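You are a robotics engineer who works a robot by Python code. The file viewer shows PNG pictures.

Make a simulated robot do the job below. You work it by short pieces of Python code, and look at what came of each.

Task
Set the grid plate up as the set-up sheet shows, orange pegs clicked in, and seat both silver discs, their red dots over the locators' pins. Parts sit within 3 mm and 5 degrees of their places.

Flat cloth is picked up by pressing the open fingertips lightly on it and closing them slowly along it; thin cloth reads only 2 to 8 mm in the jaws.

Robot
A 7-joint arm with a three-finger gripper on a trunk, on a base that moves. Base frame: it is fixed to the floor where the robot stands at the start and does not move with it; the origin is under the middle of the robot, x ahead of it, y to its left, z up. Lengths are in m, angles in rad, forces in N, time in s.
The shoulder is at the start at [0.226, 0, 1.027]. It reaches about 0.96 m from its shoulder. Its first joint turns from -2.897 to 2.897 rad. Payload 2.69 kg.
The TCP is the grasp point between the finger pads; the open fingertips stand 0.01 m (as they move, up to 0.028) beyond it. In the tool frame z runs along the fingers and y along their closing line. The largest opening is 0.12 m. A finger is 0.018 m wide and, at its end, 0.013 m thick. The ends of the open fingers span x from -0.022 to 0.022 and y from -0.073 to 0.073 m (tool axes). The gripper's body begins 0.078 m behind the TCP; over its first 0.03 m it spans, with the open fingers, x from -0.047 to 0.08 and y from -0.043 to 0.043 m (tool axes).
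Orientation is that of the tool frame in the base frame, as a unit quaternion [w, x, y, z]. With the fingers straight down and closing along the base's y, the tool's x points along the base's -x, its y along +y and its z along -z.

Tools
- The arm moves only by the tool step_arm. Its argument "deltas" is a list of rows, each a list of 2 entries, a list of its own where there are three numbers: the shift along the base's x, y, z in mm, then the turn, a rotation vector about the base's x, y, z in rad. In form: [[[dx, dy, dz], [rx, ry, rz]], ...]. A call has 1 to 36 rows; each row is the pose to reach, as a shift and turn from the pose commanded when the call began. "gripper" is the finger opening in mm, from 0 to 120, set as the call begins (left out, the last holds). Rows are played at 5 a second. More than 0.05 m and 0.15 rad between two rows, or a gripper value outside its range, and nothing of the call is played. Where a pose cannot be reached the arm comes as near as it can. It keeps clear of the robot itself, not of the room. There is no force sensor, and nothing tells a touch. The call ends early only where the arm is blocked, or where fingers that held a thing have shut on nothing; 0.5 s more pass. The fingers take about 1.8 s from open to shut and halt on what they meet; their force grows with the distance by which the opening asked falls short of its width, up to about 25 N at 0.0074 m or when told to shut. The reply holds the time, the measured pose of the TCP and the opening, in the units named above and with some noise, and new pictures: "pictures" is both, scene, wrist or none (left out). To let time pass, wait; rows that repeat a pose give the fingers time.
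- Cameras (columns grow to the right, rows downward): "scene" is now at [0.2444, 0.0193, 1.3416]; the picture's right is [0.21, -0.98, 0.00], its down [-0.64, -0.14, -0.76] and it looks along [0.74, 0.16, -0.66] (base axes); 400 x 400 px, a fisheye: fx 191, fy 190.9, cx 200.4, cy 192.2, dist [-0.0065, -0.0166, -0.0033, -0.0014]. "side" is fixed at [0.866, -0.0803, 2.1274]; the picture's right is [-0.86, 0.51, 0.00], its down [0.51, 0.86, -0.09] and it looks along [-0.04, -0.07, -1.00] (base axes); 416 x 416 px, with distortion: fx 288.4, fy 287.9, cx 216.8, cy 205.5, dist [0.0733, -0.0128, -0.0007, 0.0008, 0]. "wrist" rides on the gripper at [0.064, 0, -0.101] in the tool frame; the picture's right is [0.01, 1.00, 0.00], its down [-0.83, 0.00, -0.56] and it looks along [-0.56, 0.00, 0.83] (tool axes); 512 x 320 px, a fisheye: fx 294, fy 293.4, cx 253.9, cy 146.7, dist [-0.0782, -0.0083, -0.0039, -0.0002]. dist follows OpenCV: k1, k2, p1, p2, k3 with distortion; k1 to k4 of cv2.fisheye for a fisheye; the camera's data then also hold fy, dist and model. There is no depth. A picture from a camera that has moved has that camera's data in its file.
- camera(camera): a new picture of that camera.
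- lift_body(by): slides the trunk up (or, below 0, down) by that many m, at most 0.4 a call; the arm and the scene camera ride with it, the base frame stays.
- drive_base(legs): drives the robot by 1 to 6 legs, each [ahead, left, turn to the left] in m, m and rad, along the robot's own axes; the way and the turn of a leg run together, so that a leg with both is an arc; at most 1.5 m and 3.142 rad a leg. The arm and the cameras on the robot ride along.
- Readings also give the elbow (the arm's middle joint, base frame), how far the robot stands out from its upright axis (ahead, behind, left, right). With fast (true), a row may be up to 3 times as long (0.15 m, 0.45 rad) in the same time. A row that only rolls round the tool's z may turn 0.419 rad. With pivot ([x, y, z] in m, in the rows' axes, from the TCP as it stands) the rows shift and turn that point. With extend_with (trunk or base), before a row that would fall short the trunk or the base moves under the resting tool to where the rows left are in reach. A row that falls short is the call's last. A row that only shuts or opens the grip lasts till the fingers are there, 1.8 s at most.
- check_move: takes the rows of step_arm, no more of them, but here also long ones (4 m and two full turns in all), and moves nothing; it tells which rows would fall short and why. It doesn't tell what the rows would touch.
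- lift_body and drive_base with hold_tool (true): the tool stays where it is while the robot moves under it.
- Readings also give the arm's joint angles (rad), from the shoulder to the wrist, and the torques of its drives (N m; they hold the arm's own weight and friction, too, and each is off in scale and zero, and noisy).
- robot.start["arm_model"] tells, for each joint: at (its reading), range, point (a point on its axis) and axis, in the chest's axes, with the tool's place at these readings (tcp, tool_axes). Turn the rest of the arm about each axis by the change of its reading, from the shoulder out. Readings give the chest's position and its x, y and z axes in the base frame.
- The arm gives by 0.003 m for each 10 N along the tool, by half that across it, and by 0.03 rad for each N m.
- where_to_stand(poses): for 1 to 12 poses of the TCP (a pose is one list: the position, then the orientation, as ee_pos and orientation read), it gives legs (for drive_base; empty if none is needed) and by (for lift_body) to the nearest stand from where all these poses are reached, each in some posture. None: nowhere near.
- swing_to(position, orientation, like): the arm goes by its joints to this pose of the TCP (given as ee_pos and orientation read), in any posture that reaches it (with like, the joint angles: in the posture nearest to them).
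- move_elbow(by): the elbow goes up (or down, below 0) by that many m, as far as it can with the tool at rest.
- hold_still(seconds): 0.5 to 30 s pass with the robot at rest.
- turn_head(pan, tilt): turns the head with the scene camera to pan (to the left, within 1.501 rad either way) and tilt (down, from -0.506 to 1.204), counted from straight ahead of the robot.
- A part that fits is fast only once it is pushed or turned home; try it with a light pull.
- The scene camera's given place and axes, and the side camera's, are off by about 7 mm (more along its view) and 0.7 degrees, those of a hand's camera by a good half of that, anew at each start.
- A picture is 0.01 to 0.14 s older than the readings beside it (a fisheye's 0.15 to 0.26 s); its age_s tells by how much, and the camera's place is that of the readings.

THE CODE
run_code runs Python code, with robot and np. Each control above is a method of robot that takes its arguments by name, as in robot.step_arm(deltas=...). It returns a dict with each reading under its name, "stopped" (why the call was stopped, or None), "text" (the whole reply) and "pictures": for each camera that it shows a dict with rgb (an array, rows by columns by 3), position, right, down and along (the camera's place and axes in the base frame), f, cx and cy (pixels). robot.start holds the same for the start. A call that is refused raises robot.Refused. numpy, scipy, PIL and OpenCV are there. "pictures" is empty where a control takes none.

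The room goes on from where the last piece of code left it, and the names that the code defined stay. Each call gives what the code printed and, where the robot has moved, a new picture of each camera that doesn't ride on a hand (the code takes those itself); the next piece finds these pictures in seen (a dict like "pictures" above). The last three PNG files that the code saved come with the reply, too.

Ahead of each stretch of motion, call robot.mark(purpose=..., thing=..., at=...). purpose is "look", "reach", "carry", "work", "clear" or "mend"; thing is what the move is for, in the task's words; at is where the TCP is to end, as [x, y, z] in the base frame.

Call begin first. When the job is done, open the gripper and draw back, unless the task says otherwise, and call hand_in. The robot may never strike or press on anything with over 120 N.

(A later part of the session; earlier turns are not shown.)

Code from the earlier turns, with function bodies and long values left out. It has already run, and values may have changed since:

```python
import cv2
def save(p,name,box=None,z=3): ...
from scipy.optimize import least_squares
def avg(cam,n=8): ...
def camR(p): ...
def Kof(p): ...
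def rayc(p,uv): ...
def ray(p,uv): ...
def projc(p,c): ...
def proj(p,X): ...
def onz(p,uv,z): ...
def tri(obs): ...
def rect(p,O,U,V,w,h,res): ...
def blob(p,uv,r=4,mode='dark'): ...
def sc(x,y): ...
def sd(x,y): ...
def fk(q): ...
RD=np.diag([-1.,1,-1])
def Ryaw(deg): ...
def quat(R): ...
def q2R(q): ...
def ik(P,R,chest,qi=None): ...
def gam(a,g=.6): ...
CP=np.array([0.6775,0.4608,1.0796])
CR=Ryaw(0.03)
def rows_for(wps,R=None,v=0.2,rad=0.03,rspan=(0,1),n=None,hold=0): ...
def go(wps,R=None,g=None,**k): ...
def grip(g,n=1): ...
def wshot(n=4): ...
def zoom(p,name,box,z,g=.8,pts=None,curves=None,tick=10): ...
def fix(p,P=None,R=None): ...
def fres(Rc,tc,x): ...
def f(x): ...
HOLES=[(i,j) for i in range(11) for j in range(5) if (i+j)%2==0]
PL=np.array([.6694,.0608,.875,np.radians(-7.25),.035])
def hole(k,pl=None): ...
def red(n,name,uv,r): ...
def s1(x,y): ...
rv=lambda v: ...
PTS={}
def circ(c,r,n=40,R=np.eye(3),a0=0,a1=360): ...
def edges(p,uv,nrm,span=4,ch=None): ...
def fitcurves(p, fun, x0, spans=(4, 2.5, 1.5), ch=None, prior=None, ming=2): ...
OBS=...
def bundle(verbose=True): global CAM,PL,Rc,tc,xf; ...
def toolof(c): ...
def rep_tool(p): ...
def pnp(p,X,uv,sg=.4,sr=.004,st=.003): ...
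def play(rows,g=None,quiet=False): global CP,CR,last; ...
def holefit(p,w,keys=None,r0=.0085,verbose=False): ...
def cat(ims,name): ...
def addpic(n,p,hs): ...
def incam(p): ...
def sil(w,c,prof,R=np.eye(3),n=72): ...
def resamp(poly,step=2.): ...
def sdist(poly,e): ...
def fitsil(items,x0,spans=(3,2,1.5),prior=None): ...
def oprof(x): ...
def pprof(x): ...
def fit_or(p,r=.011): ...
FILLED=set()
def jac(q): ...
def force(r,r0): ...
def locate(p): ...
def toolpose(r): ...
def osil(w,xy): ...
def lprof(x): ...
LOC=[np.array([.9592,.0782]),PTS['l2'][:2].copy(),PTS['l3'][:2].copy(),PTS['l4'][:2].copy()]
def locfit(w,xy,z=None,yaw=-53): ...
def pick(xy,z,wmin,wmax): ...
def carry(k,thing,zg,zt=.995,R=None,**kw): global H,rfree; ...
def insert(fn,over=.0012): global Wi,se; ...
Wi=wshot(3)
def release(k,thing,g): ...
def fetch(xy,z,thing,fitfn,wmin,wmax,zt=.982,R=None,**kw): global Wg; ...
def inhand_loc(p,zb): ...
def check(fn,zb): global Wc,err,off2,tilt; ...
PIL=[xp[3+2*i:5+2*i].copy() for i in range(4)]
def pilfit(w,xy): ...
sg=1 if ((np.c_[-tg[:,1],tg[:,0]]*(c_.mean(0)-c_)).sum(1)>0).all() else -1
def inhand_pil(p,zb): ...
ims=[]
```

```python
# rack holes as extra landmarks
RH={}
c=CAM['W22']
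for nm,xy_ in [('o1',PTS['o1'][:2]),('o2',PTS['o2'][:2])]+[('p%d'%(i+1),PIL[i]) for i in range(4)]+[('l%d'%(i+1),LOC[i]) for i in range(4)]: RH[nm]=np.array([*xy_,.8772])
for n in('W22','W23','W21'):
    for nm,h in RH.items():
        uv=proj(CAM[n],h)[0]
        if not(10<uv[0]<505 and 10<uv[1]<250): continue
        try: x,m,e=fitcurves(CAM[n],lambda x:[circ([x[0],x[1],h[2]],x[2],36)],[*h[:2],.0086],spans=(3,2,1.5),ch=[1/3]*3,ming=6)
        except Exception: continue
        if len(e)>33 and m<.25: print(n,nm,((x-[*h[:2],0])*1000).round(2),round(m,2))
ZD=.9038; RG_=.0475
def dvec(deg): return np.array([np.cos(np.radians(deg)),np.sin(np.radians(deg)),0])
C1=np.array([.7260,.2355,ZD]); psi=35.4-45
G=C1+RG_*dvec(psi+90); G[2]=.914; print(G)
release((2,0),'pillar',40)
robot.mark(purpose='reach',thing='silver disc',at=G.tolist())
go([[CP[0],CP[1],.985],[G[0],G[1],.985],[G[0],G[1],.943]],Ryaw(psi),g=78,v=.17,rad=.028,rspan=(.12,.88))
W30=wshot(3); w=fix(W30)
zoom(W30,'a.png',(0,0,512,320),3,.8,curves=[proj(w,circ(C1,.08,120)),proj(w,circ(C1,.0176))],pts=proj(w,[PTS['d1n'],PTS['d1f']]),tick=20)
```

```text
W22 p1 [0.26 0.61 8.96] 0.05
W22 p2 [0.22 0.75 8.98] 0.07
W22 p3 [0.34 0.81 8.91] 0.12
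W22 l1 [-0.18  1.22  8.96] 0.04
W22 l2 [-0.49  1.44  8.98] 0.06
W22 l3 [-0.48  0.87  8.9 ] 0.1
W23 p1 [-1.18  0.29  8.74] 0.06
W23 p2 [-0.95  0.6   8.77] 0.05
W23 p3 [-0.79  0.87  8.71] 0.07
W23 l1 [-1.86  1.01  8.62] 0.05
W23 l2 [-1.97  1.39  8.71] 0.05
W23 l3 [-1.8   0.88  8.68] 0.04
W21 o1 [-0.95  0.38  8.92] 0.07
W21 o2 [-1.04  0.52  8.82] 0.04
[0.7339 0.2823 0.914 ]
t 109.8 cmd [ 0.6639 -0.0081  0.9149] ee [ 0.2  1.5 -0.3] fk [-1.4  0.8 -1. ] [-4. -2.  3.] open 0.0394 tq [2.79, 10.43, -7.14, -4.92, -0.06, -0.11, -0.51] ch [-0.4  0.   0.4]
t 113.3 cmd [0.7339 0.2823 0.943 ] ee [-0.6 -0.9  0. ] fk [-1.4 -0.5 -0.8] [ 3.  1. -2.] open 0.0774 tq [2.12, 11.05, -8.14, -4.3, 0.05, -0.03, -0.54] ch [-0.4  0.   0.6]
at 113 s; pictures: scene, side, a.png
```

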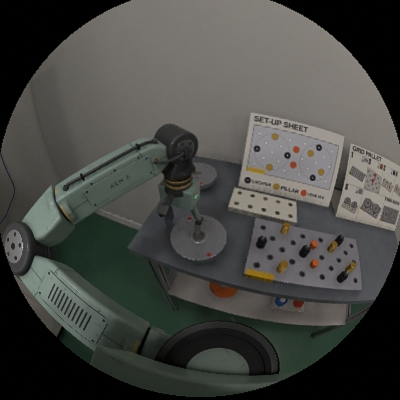

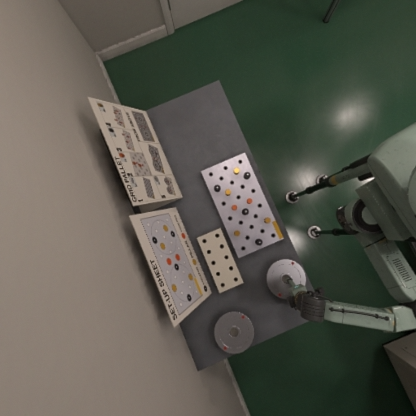

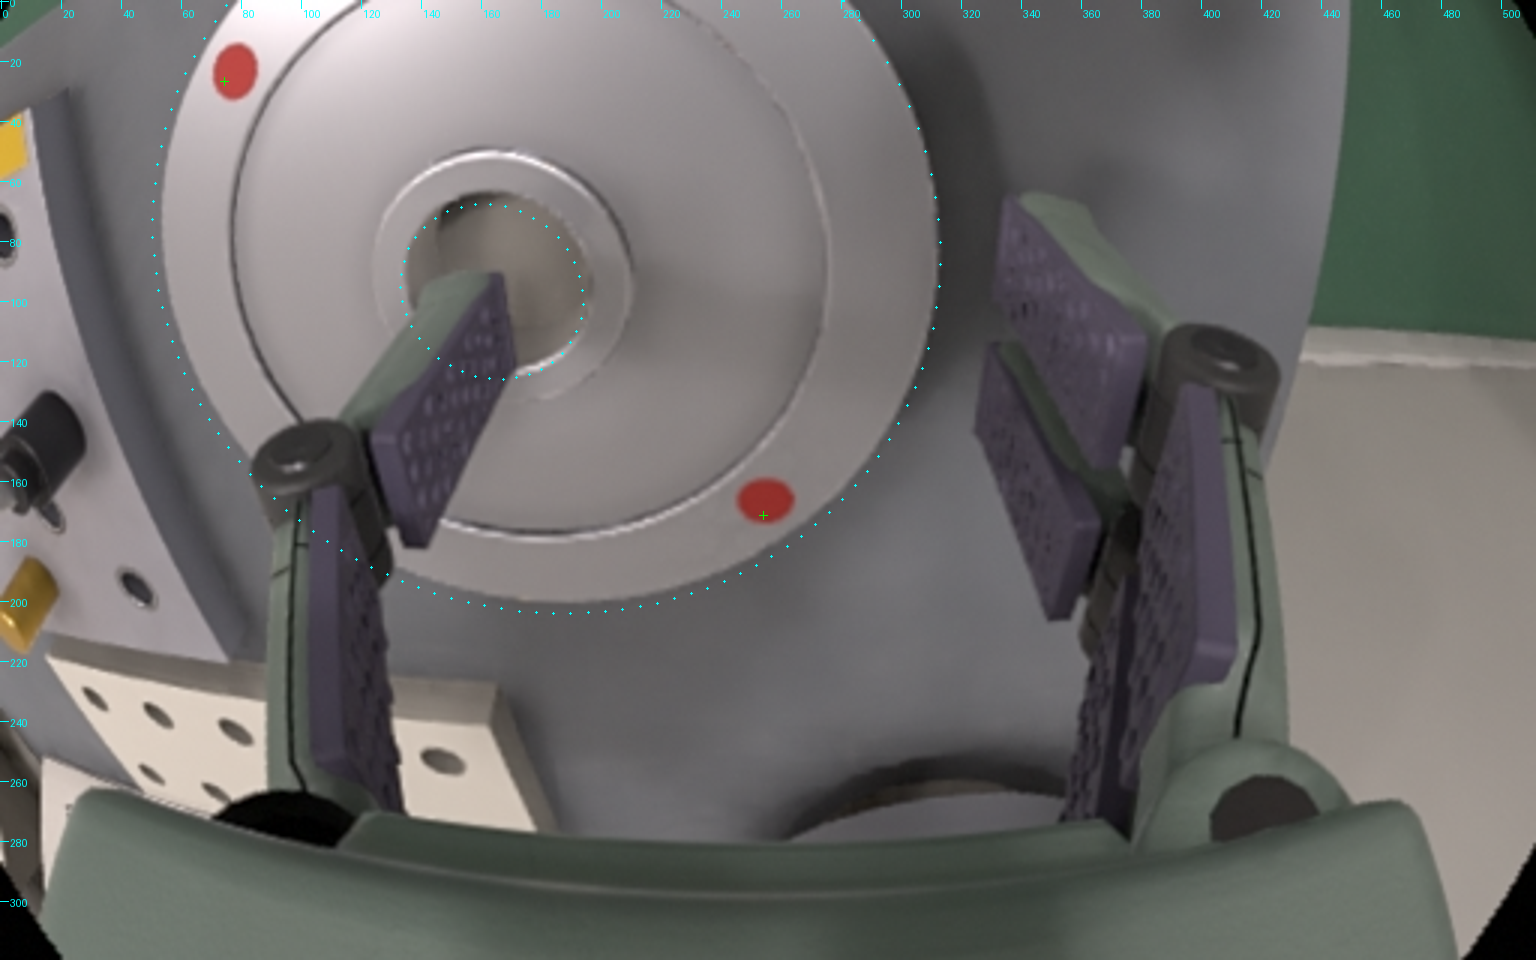

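```python
def discpose(p,x0=None,show=None):
    # frame: TCP origin, x ahead, y towards the two fingers, z up. x: centre of top face, tilt x, tilt y, yaw of the dots
    wt=incam(p); im=p['f32']; msk=((im[...,0]-im[...,1]>45)&(np.abs(im[...,1]-im[...,2])<22)).astype(np.uint8)
    n,lab,st,cen=cv2.connectedComponentsWithStats(msk); cen=cen[1:][st[1:,4]>80]
    x=np.array([0,-.0475,-.01,0,0,np.pi/4] if x0 is None else x0,float)
    Rm=lambda x:rv([x[3],x[4],0]); dots=lambda x:[x[:3]+s_*.07*Rm(x)@[np.cos(x[5]),np.sin(x[5]),0] for s_ in(1,-1)]
    uv=proj(wt,dots(x)); d=np.array([cen[np.linalg.norm(cen-u,axis=1).argmin()] for u in uv]); xi=x.copy()
    x=least_squares(lambda x:np.r_[(proj(wt,dots(x))-d).ravel(),(x-xi)/[.003,.003,.004,.03,.02,.02]],x,x_scale=.001).x
    def fn(x):
        R=Rm(x); return [circ(x[:3],.08,36,R,5,75),circ(x[:3],.08,20,R,105,128),circ(x[:3],.08,40,R,222,305),circ(x[:3],.0176,16,R,150,235)]+[circ(q,.005,30,R) for q in dots(x)]
    x,m,e=fitcurves(wt,fn,x,spans=(4,2.5,1.5))
    print('  disc in hand: centre',(x[:3]*1000).round(1),'tilt deg',np.degrees(x[3:5]).round(2),'dots deg',np.degrees(x[5]).round(2),'res',round(m,2))
    if show: zoom(p,show,(0,0,512,320),3,.8,curves=[proj(wt,np.vstack(fn(x)))],tick=20)
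    return x
xd=discpose(W30,[0,-.0475,-.04,0,0,np.pi/4],'a.png'); print(toolpose(last)[0])
```

```text
disc in hand: centre [  0.3 -46.8 -42.2] tilt deg [-0.23 -0.97] dots deg 45.33 res 0.25
[0.7326 0.2818 0.9422]
at 113 s; pictures: a.png
```

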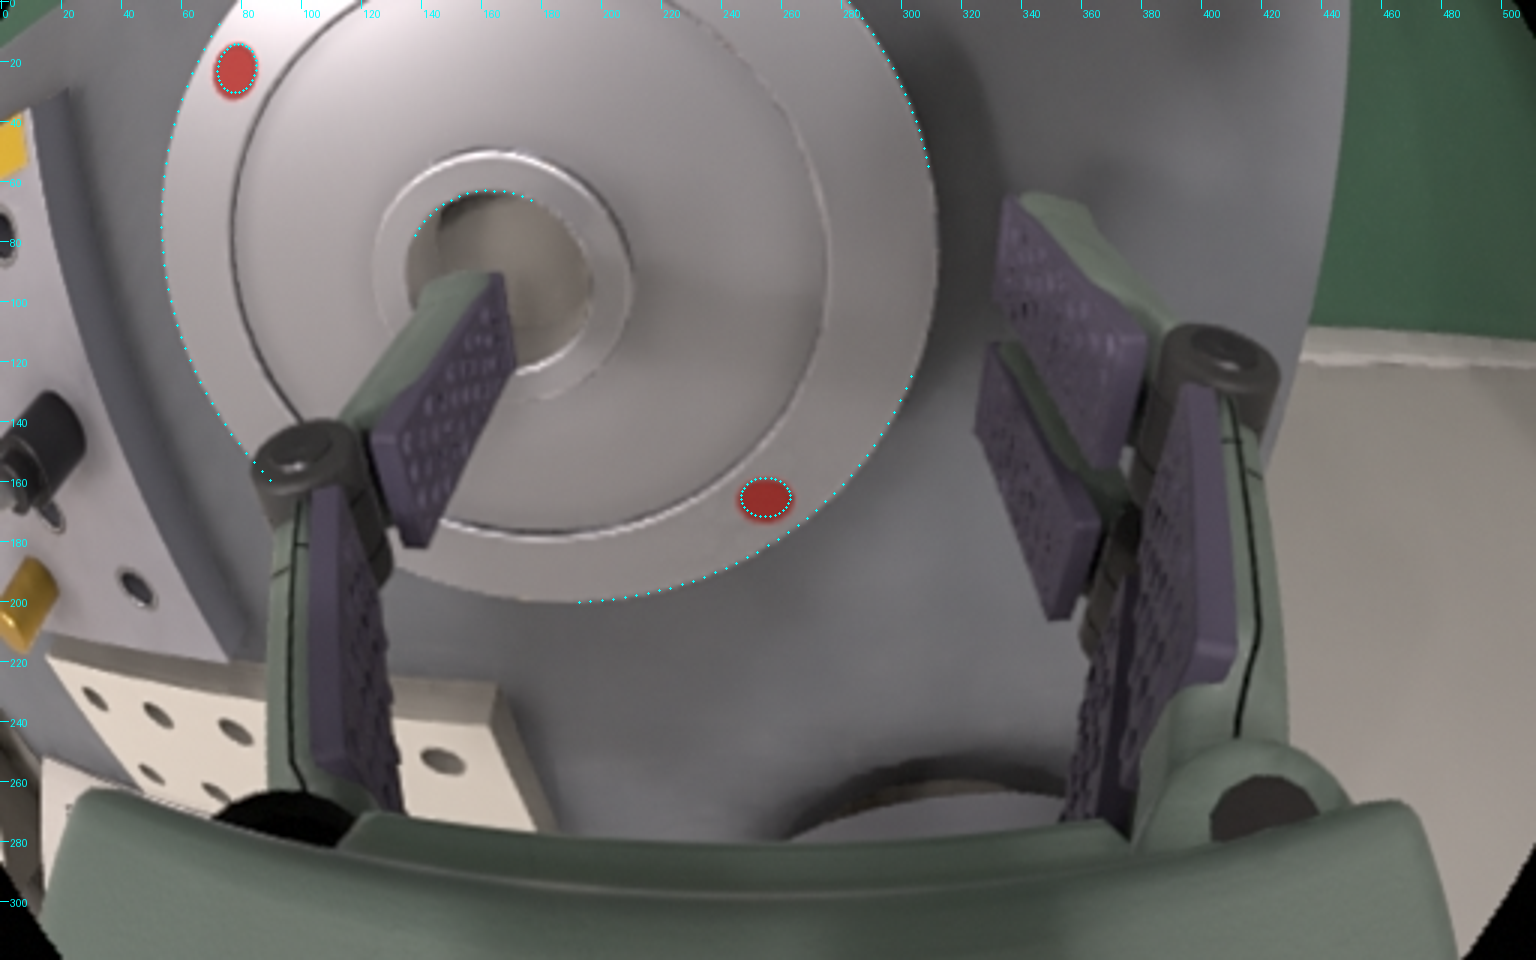

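```python
def discpose(p,x0=None,show=None):
    wt=incam(p); im=p['f32']; msk=((im[...,0]-im[...,1]>45)&(np.abs(im[...,1]-im[...,2])<22)).astype(np.uint8)
    n,lab,st,cen=cv2.connectedComponentsWithStats(msk); cen=cen[1:][st[1:,4]>80]
    x=np.array([0,-.0475,-.01,0,0,np.pi/4] if x0 is None else x0[:6],float)
    Rm=lambda x:rv([x[3],x[4],0]); dots=lambda x:[x[:3]+s_*.07*Rm(x)@[np.cos(x[5]),np.sin(x[5]),0] for s_ in(1,-1)]
    uv=proj(wt,dots(x)); d=np.array([cen[np.linalg.norm(cen-u,axis=1).argmin()] for u in uv]); xi=x.copy()
    x=least_squares(lambda x:np.r_[(proj(wt,dots(x))-d).ravel(),(x-xi)/[.003,.003,.004,.03,.02,.02]],x,x_scale=.001).x
    def fn(x):
        R=Rm(x); c=x[:3]-R[:,2]*.001
        return [circ(c,x[7],46,R,-18,75),circ(c,x[7],20,R,105,128),circ(c,x[7],40,R,222,297),circ(c,.0176,16,R,150,235)]+[circ(q,x[6],30,R) for q in dots(x)]
    x,m,e=fitcurves(wt,fn,np.r_[x,.0055,.08],spans=(4,2.5,1.5),prior=lambda x:[(x[7]-.08)/.0003])
    print('  disc in hand: centre',(x[:3]*1000).round(1),'tilt deg',np.degrees(x[3:5]).round(2),'dots deg',np.degrees(x[5]).round(2),'res',round(m,2),(x[6:]*1000).round(2))
    if show: zoom(p,show,(0,0,512,290),2,.8,curves=[proj(wt,np.vstack(fn(x)))[::2]],tick=0)
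    return x
xd=discpose(W30,xd)
go([[G[0],G[1]+.0003,.9145]],v=.05); rfree=last
W31=wshot(3); xd=discpose(W31,None,'a.png')
```

```text
disc in hand: centre [  0.6 -47.  -41.4] tilt deg [-0.12 -0.77] dots deg 45.38 res 0.15 [ 5.79 80.19]
t 114.4 cmd [0.7339 0.2826 0.9145] ee [-0.8 -1.2  0.2] fk [-1.8 -0.8 -0.6] [ 2.  3. -2.] open 0.0774 tq [2.54, 10.9, -8.23, -4.05, 0.05, -0.08, -0.53] ch [-0.4  0.   0.6]
  disc in hand: centre [  0.6 -47.2 -13.8] tilt deg [-0.16 -0.63] dots deg 45.38 res 0.14 [ 5.8  80.27]
at 114 s; pictures: scene, side, a.png
```

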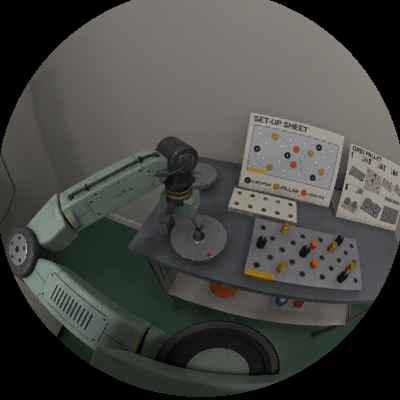

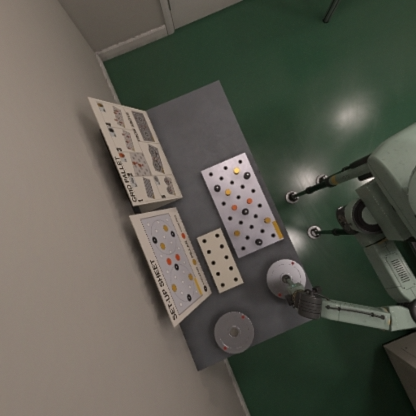

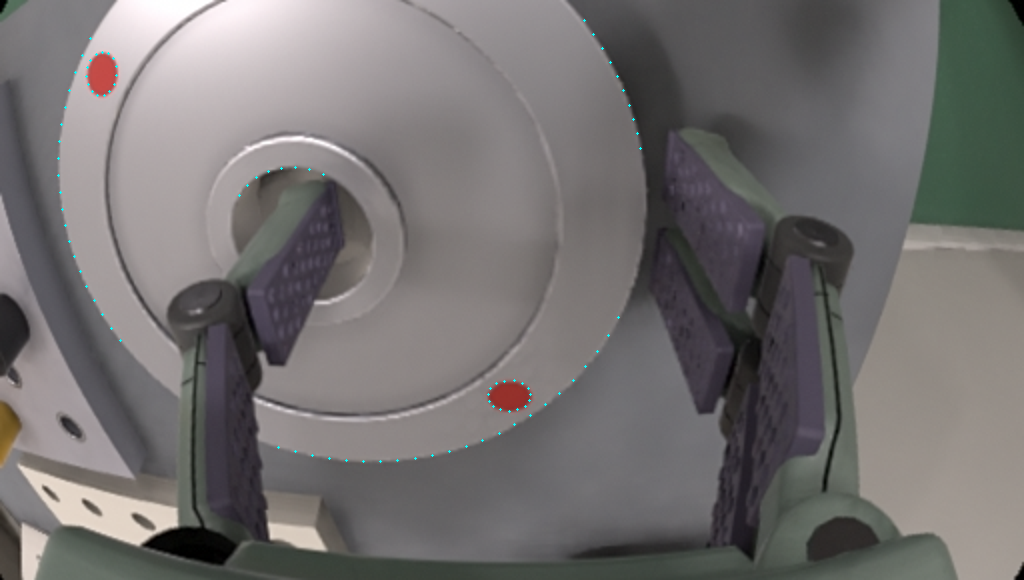

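```python
def dotpix(p,x):
    wt=incam(p); out=[]; R=rv([x[3],x[4],0])
    for s_ in(1,-1):
        q=x[:3]+s_*.07*R@[np.cos(x[5]),np.sin(x[5]),0]
        y,m,e=fitcurves(wt,lambda y:[circ([y[0],y[1],q[2]],y[2],40,R)],[*q[:2],.0058],spans=(2.5,2,1.5)); out.append(proj(wt,[y[0],y[1],q[2]])[0])
    return out
for p,x0 in((W30,[0,-.0475,-.04,0,0,np.pi/4]),(W31,None)):
    x=discpose(p,x0); d=dotpix(p,x); w=fix(p); p['dots']=d
    for z in(.900,.902,.904):
        q=onz(w,d,z); print(z,q[:,:2].ravel(),np.linalg.norm(q[0]-q[1]))
    for nm,h,r_ in(('h04',hole((0,4))-[0,0,.001],.008),('o1',RH['o1'],.0089),('p2',RH['p2'],.0089),('p3',RH['p3'],.0089),('p4',RH['p4'],.0089)):
        try: y,m,e=fitcurves(w,lambda x:[circ([x[0],x[1],h[2]],x[2],36)],[*h[:2],r_],spans=(3,2,1.5),ch=[1/3]*3,ming=6); print('   ',nm,((y-[*h[:2],0])*1000).round(2),round(m,2),len(e))
        except Exception: pass
print(PTS['d1f'],PTS['d1n'])
for i,k in enumerate(('d1f','d1n')):
    ob=[(CAM[n],uv) for n,kk,uv,_ in OBS if kk==k]
    print(k,[n for n,kk,uv,_ in OBS if kk==k],*map(np.array,tri(ob+[(fix(W30),W30['dots'][i]),(fix(W31),W31['dots'][i])])))
```

```text
disc in hand: centre [  0.6 -47.  -41.4] tilt deg [-0.12 -0.77] dots deg 45.38 res 0.15 [ 5.79 80.19]
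0.9 [0.783  0.2762 0.6683 0.1947] 0.1406918553888675
0.902 [0.7815 0.2764 0.6683 0.1961] 0.13871772537365548
0.904 [0.7799 0.2767 0.6684 0.1975] 0.13674359535844344
    h04 [-3.2   4.72  7.56] 0.12 36
    o1 [-5.38  3.67  8.61] 0.07 36
    p2 [-5.    5.69  8.51] 0.04 36
    p3 [-4.53  6.74  8.53] 0.06 36
    p4 [-4.64  7.65  8.24] 0.04 36
  disc in hand: centre [  0.6 -47.2 -13.8] tilt deg [-0.16 -0.63] dots deg 45.38 res 0.14 [ 5.8  80.27]
0.9 [0.7819 0.276  0.6679 0.1947] 0.1400894137046684
0.902 [0.78   0.2763 0.6679 0.1964] 0.13763912531173222
0.904 [0.7781 0.2766 0.668  0.1981] 0.13518883691879596
    h04 [-4.79  6.46  7.66] 0.08 36
    o1 [-0.85  3.33 15.69] 0.2 12
    p2 [-7.77  8.18  8.35] 0.04 36
    p3 [-7.21  9.36  8.28] 0.06 36
    p4 [-6.76 10.69  8.3 ] 0.09 36
[0.7835 0.2758 0.9042] [0.6694 0.1947 0.9042]
d1f ['S0', 'D0', 'S1', 'W0'] [0.7826 0.276  0.9031] [0.0015 0.0003 0.0012 0.0015 0.0017 0.0027]
d1n ['S0', 'D0', 'S1', 'W0', 'W1'] [0.6691 0.1953 0.9035] [0.0011 0.0004 0.0011 0.0011 0.0008 0.0017 0.0021]
at 114 s; pictures: none, as the robot has not moved
```

```python
grip(0); print('F',force(last,rfree))
W32=wshot(3); xd0=discpose(W32,None,'a.png')
```

```text
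t 115.6 cmd [0.7339 0.2826 0.9145] ee [-0.4 -0.9  0.6] fk [-1.1  0.  -0.3] [3. 1. 4.] open 0.0638 tq [2.35, 10.94, -7.99, -3.94, -0.14, -0.1, -0.56] ch [-0.5  0.   0.6]
F [0.6 0.4 0.3]
  disc in hand: centre [ -0.1 -48.   -9.8] tilt deg [-0.19 -0.53] dots deg 44.9 res 0.17 [ 5.79 80.33]
at 116 s; pictures: scene, side, a.png
```

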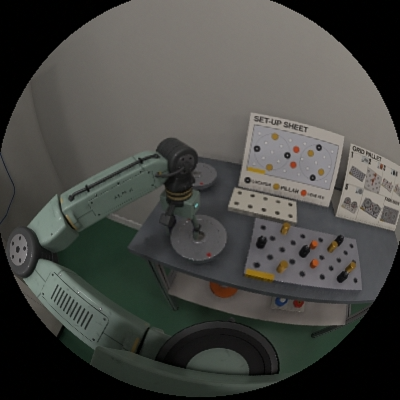

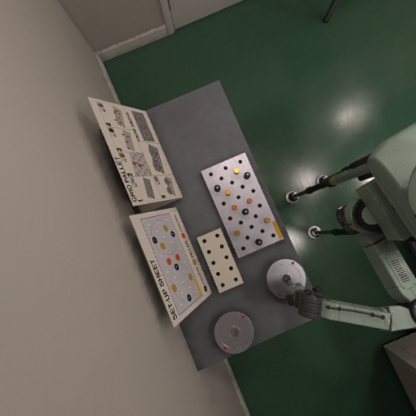

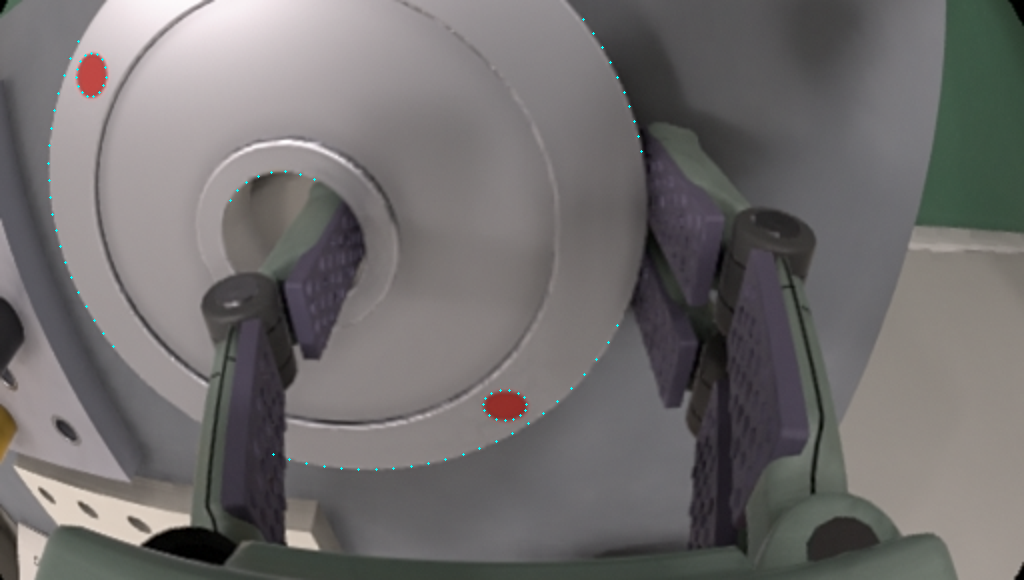

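```python
psiB=np.degrees(PL[3])-45; TB=hole((8,2))+RG_*dvec(psiB+90); TB[2]=.94
robot.mark(purpose='carry',thing='silver disc',at=TB.tolist())
go([[CP[0],CP[1],.945]],v=.05); print('F',force(last,rfree))
W33=wshot(3); xd=discpose(W33,xd0,'a.png')
```

```text
t 117.0 cmd [0.7339 0.2826 0.945 ] ee [ 0.1 -0.4  0.2] fk [-0.6 -1.1 -0.2] [ 4. -2.  2.] open 0.0638 tq [2.55, 12.05, -10.8, -5.6, -0.37, 0.19, -0.49] ch [ 0.1 -0.8  0.7]
F [ 0.2  1.7 -8.5]
  disc in hand: centre [ -0.1 -48.1  -9.8] tilt deg [-0.17 -0.53] dots deg 44.92 res 0.17 [ 5.8  80.34]
at 117 s; pictures: scene, side, a.png
```

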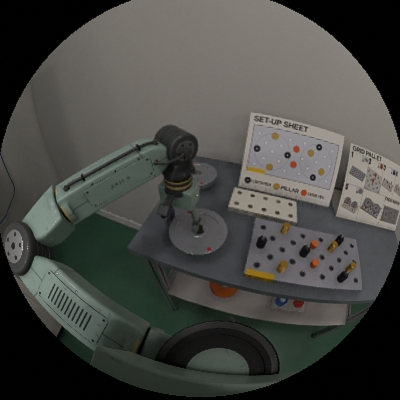

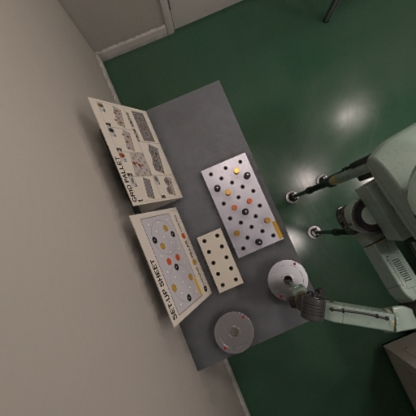

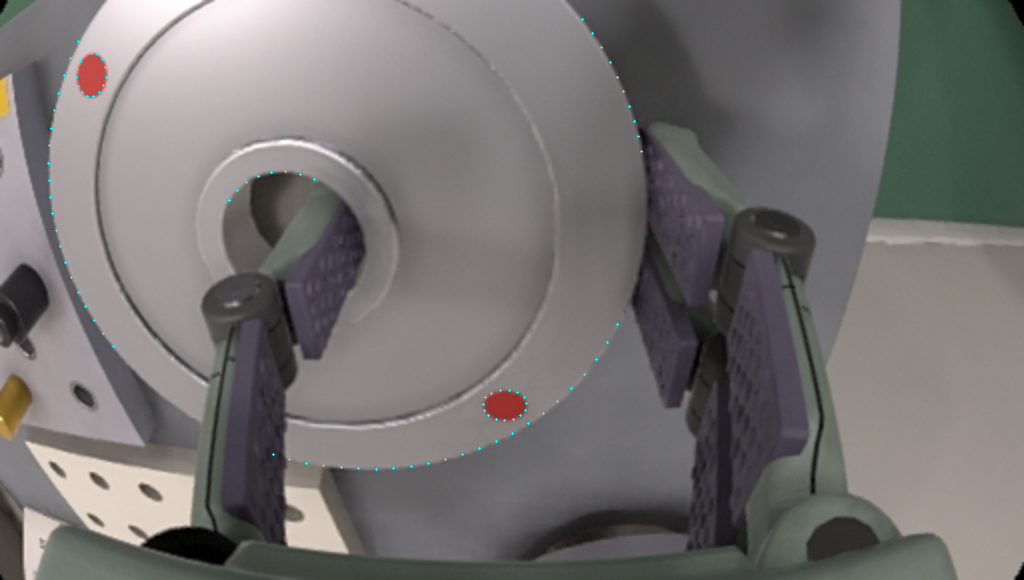

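```python
def disc_target(k,dotdir,xd):
    ps=dotdir-np.degrees(xd[5]); Rz=rv([0,0,np.radians(ps)]); T=hole(k)-Rz@np.array([xd[0],xd[1],0]); return T,ps
def soft_end(rows):
    a=np.array(rows[-2]);b=np.array(rows[-1]); return rows[:-1]+[(a+(b-a)*u).tolist() for u in(.75,.95,1)]
TB,psiB=disc_target((8,2),np.degrees(PL[3]),xd); print(TB,psiB)
rows=soft_end(rows_for([[CP[0],CP[1],.985],[TB[0],TB[1],.985],[TB[0],TB[1],.958]],Ryaw(psiB),v=.15,rad=.025,rspan=(.06,.92)))
print(len(rows),robot.check_move(deltas=rows)['text'])
play(rows); rfree=last
W34=wshot(4); xd=discpose(W34,xd0); w=fix(W34)
zoom(W34,'a.png',(0,0,512,320),3,.8,curves=[proj(w,circ(hole(k),.008,16)) for k in HOLES if k not in FILLED]+[proj(w,circ(h,.0089,16)) for h in RH.values()],pts=proj(w,[hole(k)*[1,1,0]+[0,0,CP[2]+xd[2]] for k in((8,0),(8,4))]),tick=20)
```

```text
[ 0.744  -0.1971  0.8775] -52.38467328584981
26 every row is in reach
t 122.2 cmd [ 0.744  -0.1971  0.958 ] ee [-0.5  1.  -0.2] fk [-0.2 -0.3 -1. ] [-2. -6.  1.] open 0.0638 tq [2.56, 15.37, -12.38, -5.87, -0.36, 0.3, -0.56] ch [ 0.8 -0.8  0.7]
  disc in hand: centre [ -0.1 -48.2  -9.9] tilt deg [-0.05 -0.37] dots deg 44.94 res 0.17 [ 5.8  80.41]
at 122 s; pictures: scene, side, a.png
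```

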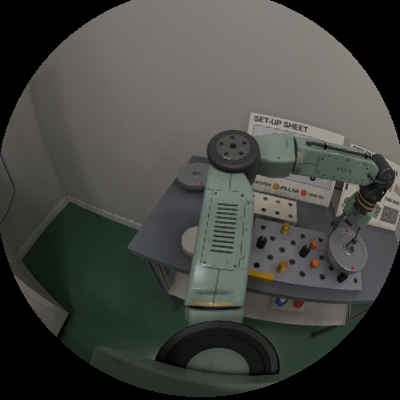

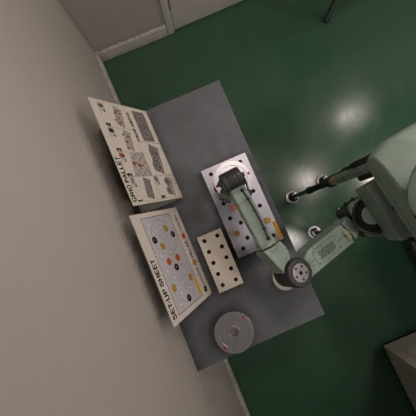

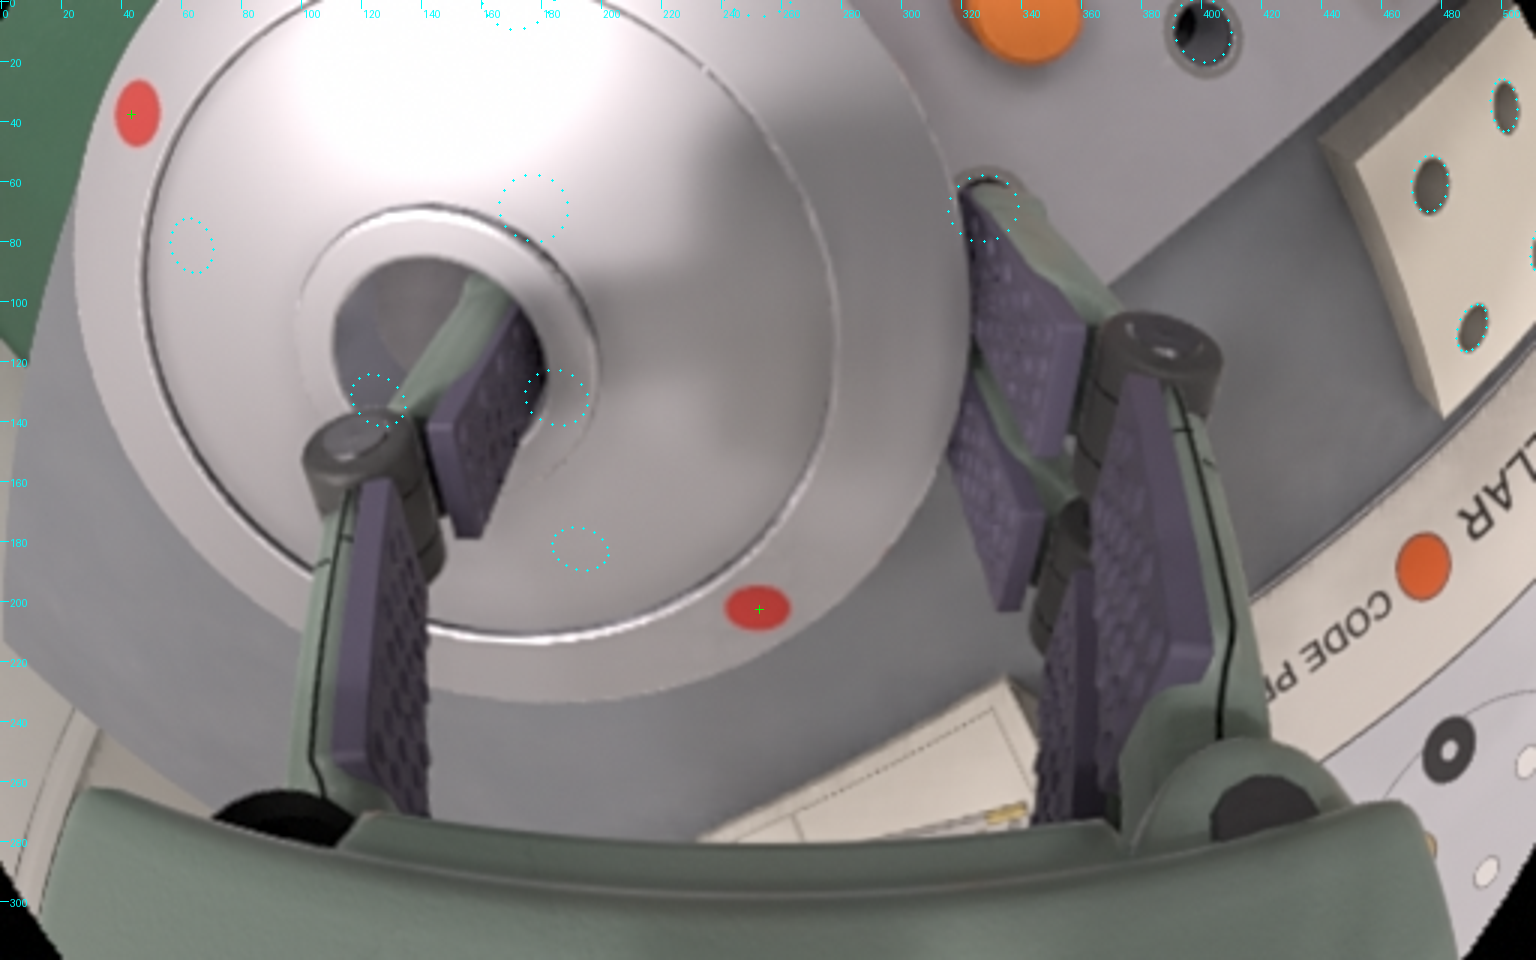

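```python
LM={k:(hole(k)-[0,0,.001],.008) for k in HOLES if k not in FILLED}
for nm,h in RH.items(): LM[nm]=(h+{'p':[0,.0007,0],'l':[-.0007,.001,0],'o':[-.0003,.0004,0]}[nm[0]],.0089)
def locate2(p,keys):
    w=fix(p); X=[];U=[]
    for k in keys:
        h,r_=LM[k]
        try: y,m,e=fitcurves(w,lambda x:[circ([x[0],x[1],h[2]],x[2],36)],[*h[:2],r_],spans=(4,2,1.5),ch=[1/3]*3,ming=6)
        except Exception: continue
        ok=m<.25 and len(e)>20 and abs(y[2]-r_)<.0006
        print('   ',k,((y-[*h[:2],0])*1000).round(2),round(m,2),len(e),ok)
        if ok: X.append(h);U.append(proj(w,[y[0],y[1],h[2]])[0])
    q=dict(p); q['CP'],q['CR']=toolpose(p['r'])
    P,R,e,rms=pnp(q,X,U,.35,.0012,.0012); print('  P',P,'P-cmd',((P-p['CP'])*1000).round(1),'vs fk',(e*1000).round(1),'rms',round(rms,2)); return P,R
def pinerr(p,xd,P,R,pins):
    d=dotpix(p,xd); wt=incam(p); out=[]
    # dots on a plane square to the tool, scaled to their 140 mm spacing
    q=onz(wt,d,xd[2]); q=wt['position']+(q-wt['position'])*.14/np.linalg.norm(q[0]-q[1])
    q2=[xd[:3]+s_*.07*rv([xd[3],xd[4],0])@[np.cos(xd[5]),np.sin(xd[5]),0] for s_ in(1,-1)]
    for a,b,k in zip(q,q2,pins):
        ea,eb=[P+R@RD@(t+[0,0,-.018])-hole(k)-[0,0,.0338] for t in(a,b)]; print('  pin',k,(ea*1000).round(1),(eb*1000).round(1)); out.append((ea+eb)/2)
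    return np.array(out)
P,R=locate2(W34,[(4,4),'p4','p3','l4']); E=pinerr(W34,xd,P,R,[(8,4),(8,0)])
```

```text
(4, 4) [ 1.21 -0.29  8.01] 0.11 29 True
    p4 [ 1.29 -0.6   8.96] 0.07 36 True
    p3 [ 1.58 -0.22  9.  ] 0.07 36 True
    l4 [ 1.36 -0.39  8.93] 0.08 36 True
  P [ 0.7428 -0.1969  0.9567] P-cmd [-1.2  0.1 -1.3] vs fk [-0.   0.1  0.4 -1.   0.4 -0.3] rms 0.1
  pin (8, 4) [-0.9 -0.1 17.7] [-1.1  0.1 18. ]
  pin (8, 0) [-0.8  0.1 16.9] [-1.1 -0.1 16.6]
at 122 s; pictures: none, as the robot has not moved
```

```python
xy=CP[:2]-E.mean(0)[:2]*.85
go([[*xy,CP[2]-.004],[*xy,.9455]],v=.02,rad=.002); F=force(last,rfree); print('F',F)
if F[2]<5:
    go([[*xy,.9385]],n=3); print('F',force(last,rfree))
W35=wshot(4); xd=discpose(W35,xd0,'a.png')
P,R=locate2(W35,[(4,4),'p4','p3','l4']); E=pinerr(W35,xd,P,R,[(8,4),(8,0)])
```

```text
t 123.6 cmd [ 0.7448 -0.197   0.9455] ee [ 0.3 -0.2 -0.3] fk [ 0.6 -0.9  0.4] [ 2.  1. -1.] open 0.0638 tq [2.29, 15.22, -12.14, -6.33, -0.14, 0.35, -0.51] ch [ 0.6 -0.6  0.8]
F [-1.   0.3  0.4]
t 124.4 cmd [ 0.7448 -0.197   0.9385] ee [ 0.5 -1.1  3.7] fk [0.2 0.8 4. ] [1. 0. 0.] open 0.0638 tq [2.17, 12.79, -8.77, -4.6, 0.0, 0.4, -0.57] ch [0.6 1.2 1.7]
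F [-1.4  0.4  9.9]
  disc in hand: centre [ -0.2 -48.1  -9.9] tilt deg [-0.03 -0.66] dots deg 44.94 res 0.17 [ 5.79 80.33]
    (4, 4) [1.56 2.01 8.08] 0.13 35 True
    p4 [2.17 1.73 9.05] 0.08 36 True
    p3 [1.88 1.66 8.57] 0.14 12 False
    l4 [2.47 1.88 8.95] 0.05 36 True
  P [ 0.7441 -0.1976  0.9414] P-cmd [-0.8 -0.6  2.9] vs fk [-0.2  0.1  0.3 -1.  -1.5 -1. ] rms 0.16
  pin (8, 4) [ 0.3 -0.9  2.1] [-0.  -0.5  2.7]
  pin (8, 0) [ 0.5 -0.2  2.2] [ 0.  -0.6  1.7]
at 124 s; pictures: scene, side, a.png
```

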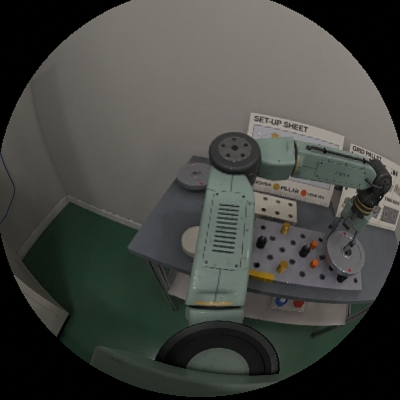

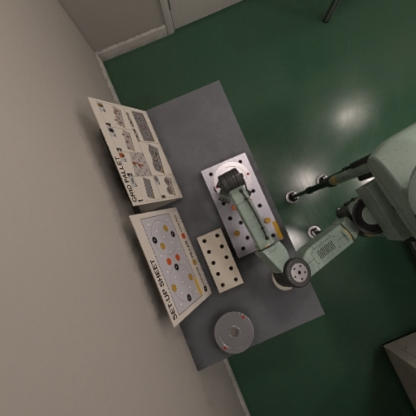

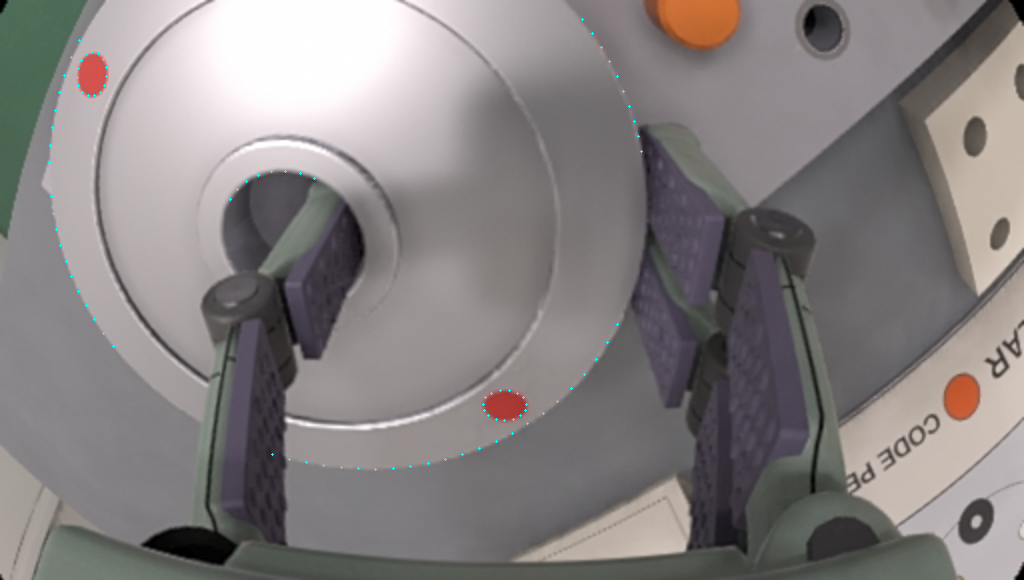

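```python
robot.mark(purpose='clear',thing='silver disc',at=[CP[0],CP[1],0.995])
grip(78)
W36=wshot(4); xd=discpose(W36,xd0,'a.png')
P,R=locate2(W36,[(4,4),'p4','l4']); E=pinerr(W36,xd,P,R,[(8,4),(8,0)])
S=avg('scene',6); zoom(S,'b.png',(295,220,385,300),10,.6)
# thickness of the far disc from the earlier side view, with the rim 1 mm under the dots
c=CAM['W11']; C0=(PTS['d2n']+PTS['d2f'])/2
x,m,e=fitcurves(c,lambda x:[circ(C0-[0,0,x[1]],x[0],60,np.eye(3),160,350),circ(C0-[0,0,x[2]],x[0],40,np.eye(3),200,300)],[.0803,.001,.019],spans=(2.5,1.5)); print(x*1000,m)
```

```text
t 125.2 cmd [ 0.7448 -0.197   0.9385] ee [-1.1  0.4 -0.2] fk [ 0.3  0.8 -0.2] [1. 1. 0.] open 0.0776 tq [1.9, 13.4, -8.98, -4.72, -0.1, -0.1, -0.48] ch [0.8 1.2 1.4]
  disc in hand: centre [ -0.3 -48.1  -5.7] tilt deg [-0.09 -0.55] dots deg 44.91 res 0.16 [ 5.79 80.34]
    (4, 4) [1.2  1.8  8.04] 0.11 36 True
    p4 [1.3  1.36 8.99] 0.06 36 True
    l4 [1.29 1.45 8.88] 0.06 36 True
  P [ 0.7442 -0.1977  0.9379] P-cmd [-0.7 -0.7 -0.6] vs fk [-0.1 -0.1  0.3 -0.9 -1.5 -0.4] rms 0.15
  pin (8, 4) [ 0.3 -0.9  2.9] [ 0.  -0.6  3.3]
  pin (8, 0) [ 0.4 -0.3  3.1] [ 0.  -0.6  2.7]
[80.124   0.4819 18.8281] 0.06685690116572836
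at 125 s; pictures: scene, side, a.png, b.png
```

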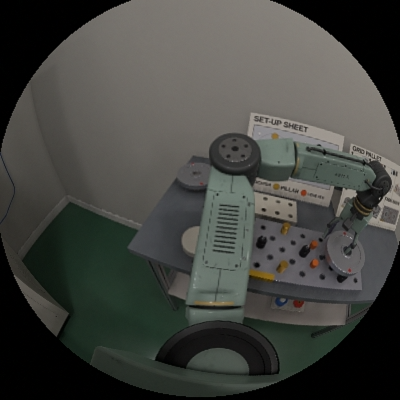

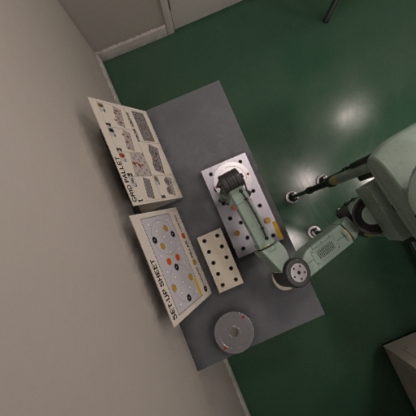

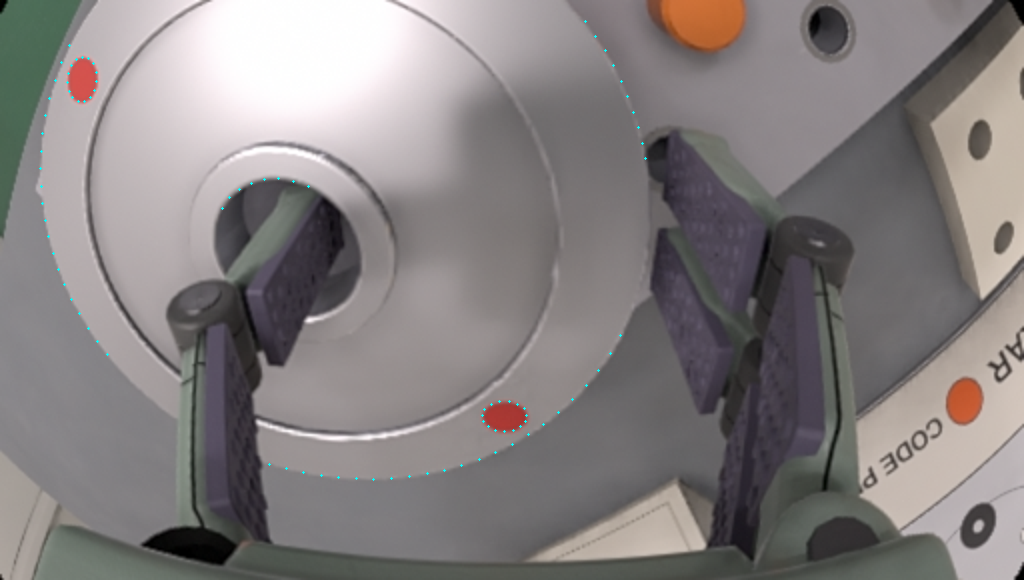

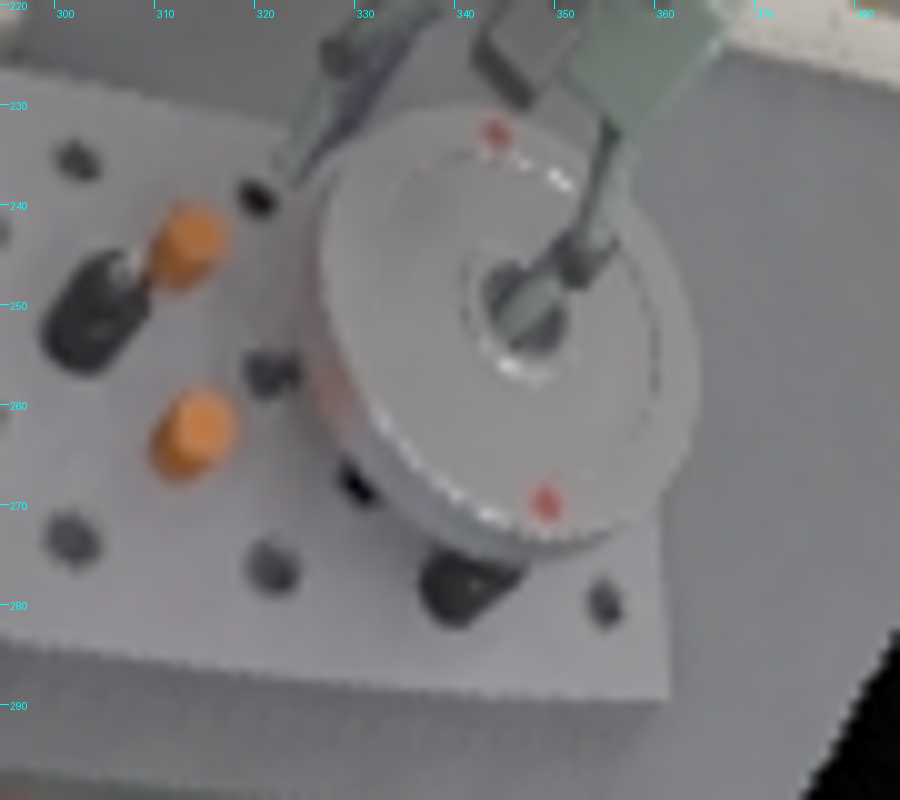

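```python
C2=np.array([1.0195,.3062,ZD]); psi2=27.7-45; G=C2+.0478*dvec(psi2+90); G[2]=.9145; print(G)
rows=soft_end(rows_for([[CP[0],CP[1],.998],[G[0],G[1],.975],G],Ryaw(psi2),v=.16,rad=.026,rspan=(.08,.88)))
t=robot.check_move(deltas=rows)['text']; print(len(rows),t)
if 'every row is in reach' in t:
    robot.mark(purpose='reach',thing='silver disc',at=G.tolist())
    play(rows); rfree=last; print(last['joint angles'])
    W37=wshot(3); xd=discpose(W37,None,'a.png')
```

```text
[1.0337 0.3518 0.9145]
33 every row is in reach
t 131.9 cmd [1.0337 0.3518 0.9145] ee [-0.6 -1.1  0.8] fk [-0.4 -1.1  1.4] [ 1. -1. -2.] open 0.0776 tq [2.4, 20.69, -6.3, -2.23, -0.03, -0.11, -0.47] ch [-0.4  0.2  1.1]
[-0.733, 1.749, 1.525, 0.824, -1.67, -1.724, 0.201]
  disc in hand: centre [ -0.6 -46.7 -10.3] tilt deg [-0.19 -0.45] dots deg 45.23 res 0.17 [ 5.79 80.26]
at 132 s; pictures: scene, side, a.png
```

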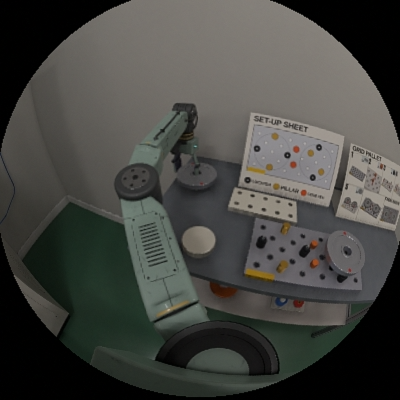

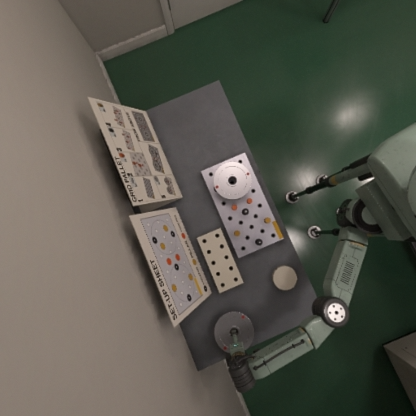

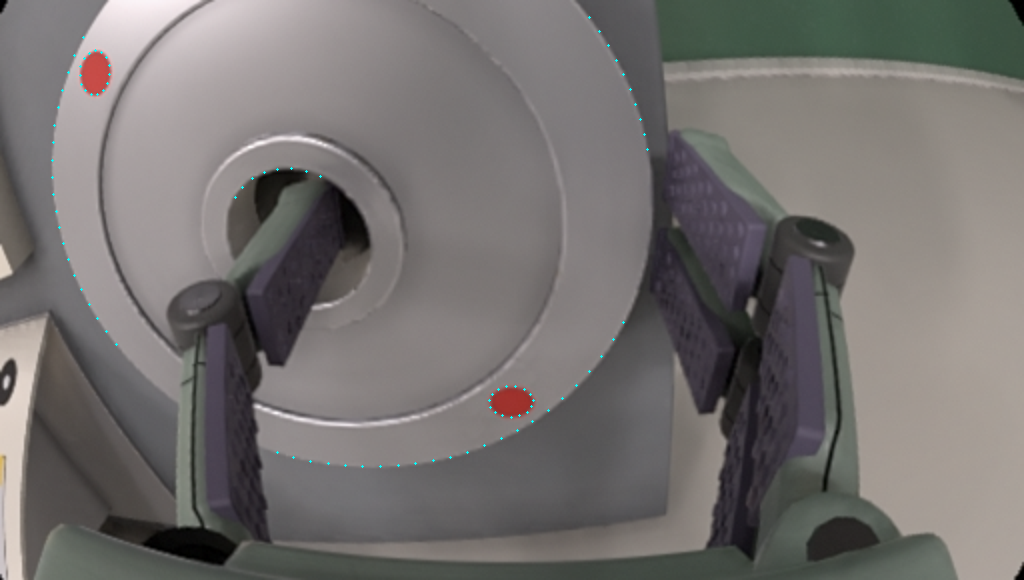

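```python
grip(0); assert .061<last['opening']<.066
W38=wshot(3); xd0=discpose(W38,None)
TA,psiA=disc_target((2,2),np.degrees(PL[3])+90,xd0); print(TA,psiA)
rows=soft_end(rows_for([[CP[0],CP[1],.982],[TA[0],TA[1],.985],[TA[0],TA[1],.96]],Ryaw(psiA),v=.14,rad=.025,rspan=(.1,.92)))
cs=np.array([CP+np.array(a)/1000+rv(b)@CR@RD@xd0[:3] for a,b in rows]); print('gap to sheet edge',np.linalg.norm(cs[:,:2]-[1.055,.13],axis=1).min()-.08)
t=robot.check_move(deltas=rows)['text']; print(len(rows),t)
if 'every row is in reach' in t:
    robot.mark(purpose='carry',thing='silver disc',at=[TA[0],TA[1],.942])
    play(rows); rfree=last
    W39=wshot(4); xd=discpose(W39,xd0); w=fix(W39)
    zoom(W39,'a.png',(0,0,512,320),3,.8,curves=[proj(w,circ(h,r_,16)) for h,r_ in LM.values()],pts=proj(w,[hole(k)*[1,1,0]+[0,0,CP[2]+xd[2]] for k in((0,2),(4,2))]),tick=20)
```

```text
t 133.1 cmd [1.0337 0.3518 0.9145] ee [-0.7 -1.3 -0.8] fk [-0.8  0.1  0.5] [ 0. -0. -1.] open 0.0641 tq [2.47, 20.77, -6.32, -1.85, -0.08, -0.02, -0.54] ch [-0.4  0.2  1.1]
  disc in hand: centre [ -0.2 -48.   -9.2] tilt deg [-0.16 -0.43] dots deg 45.41 res 0.17 [ 5.8  80.26]
[0.7043 0.0203 0.8775] 37.12520183450174
gap to sheet edge 0.05976377505011797
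29 every row is in reach
t 139.4 cmd [0.7043 0.0203 0.96  ] ee [-0.1  0.9 -0.9] fk [-0.6  0.9  0.4] [-2.  2. -1.] open 0.0641 tq [2.44, 10.3, -10.54, -7.99, 0.12, 0.29, -0.49] ch [0.  0.1 1.5]
  disc in hand: centre [ -0.2 -48.1  -9.4] tilt deg [0.09 0.07] dots deg 45.37 res 0.23 [ 5.78 80.32]
at 139 s; pictures: scene, side, a.png
```

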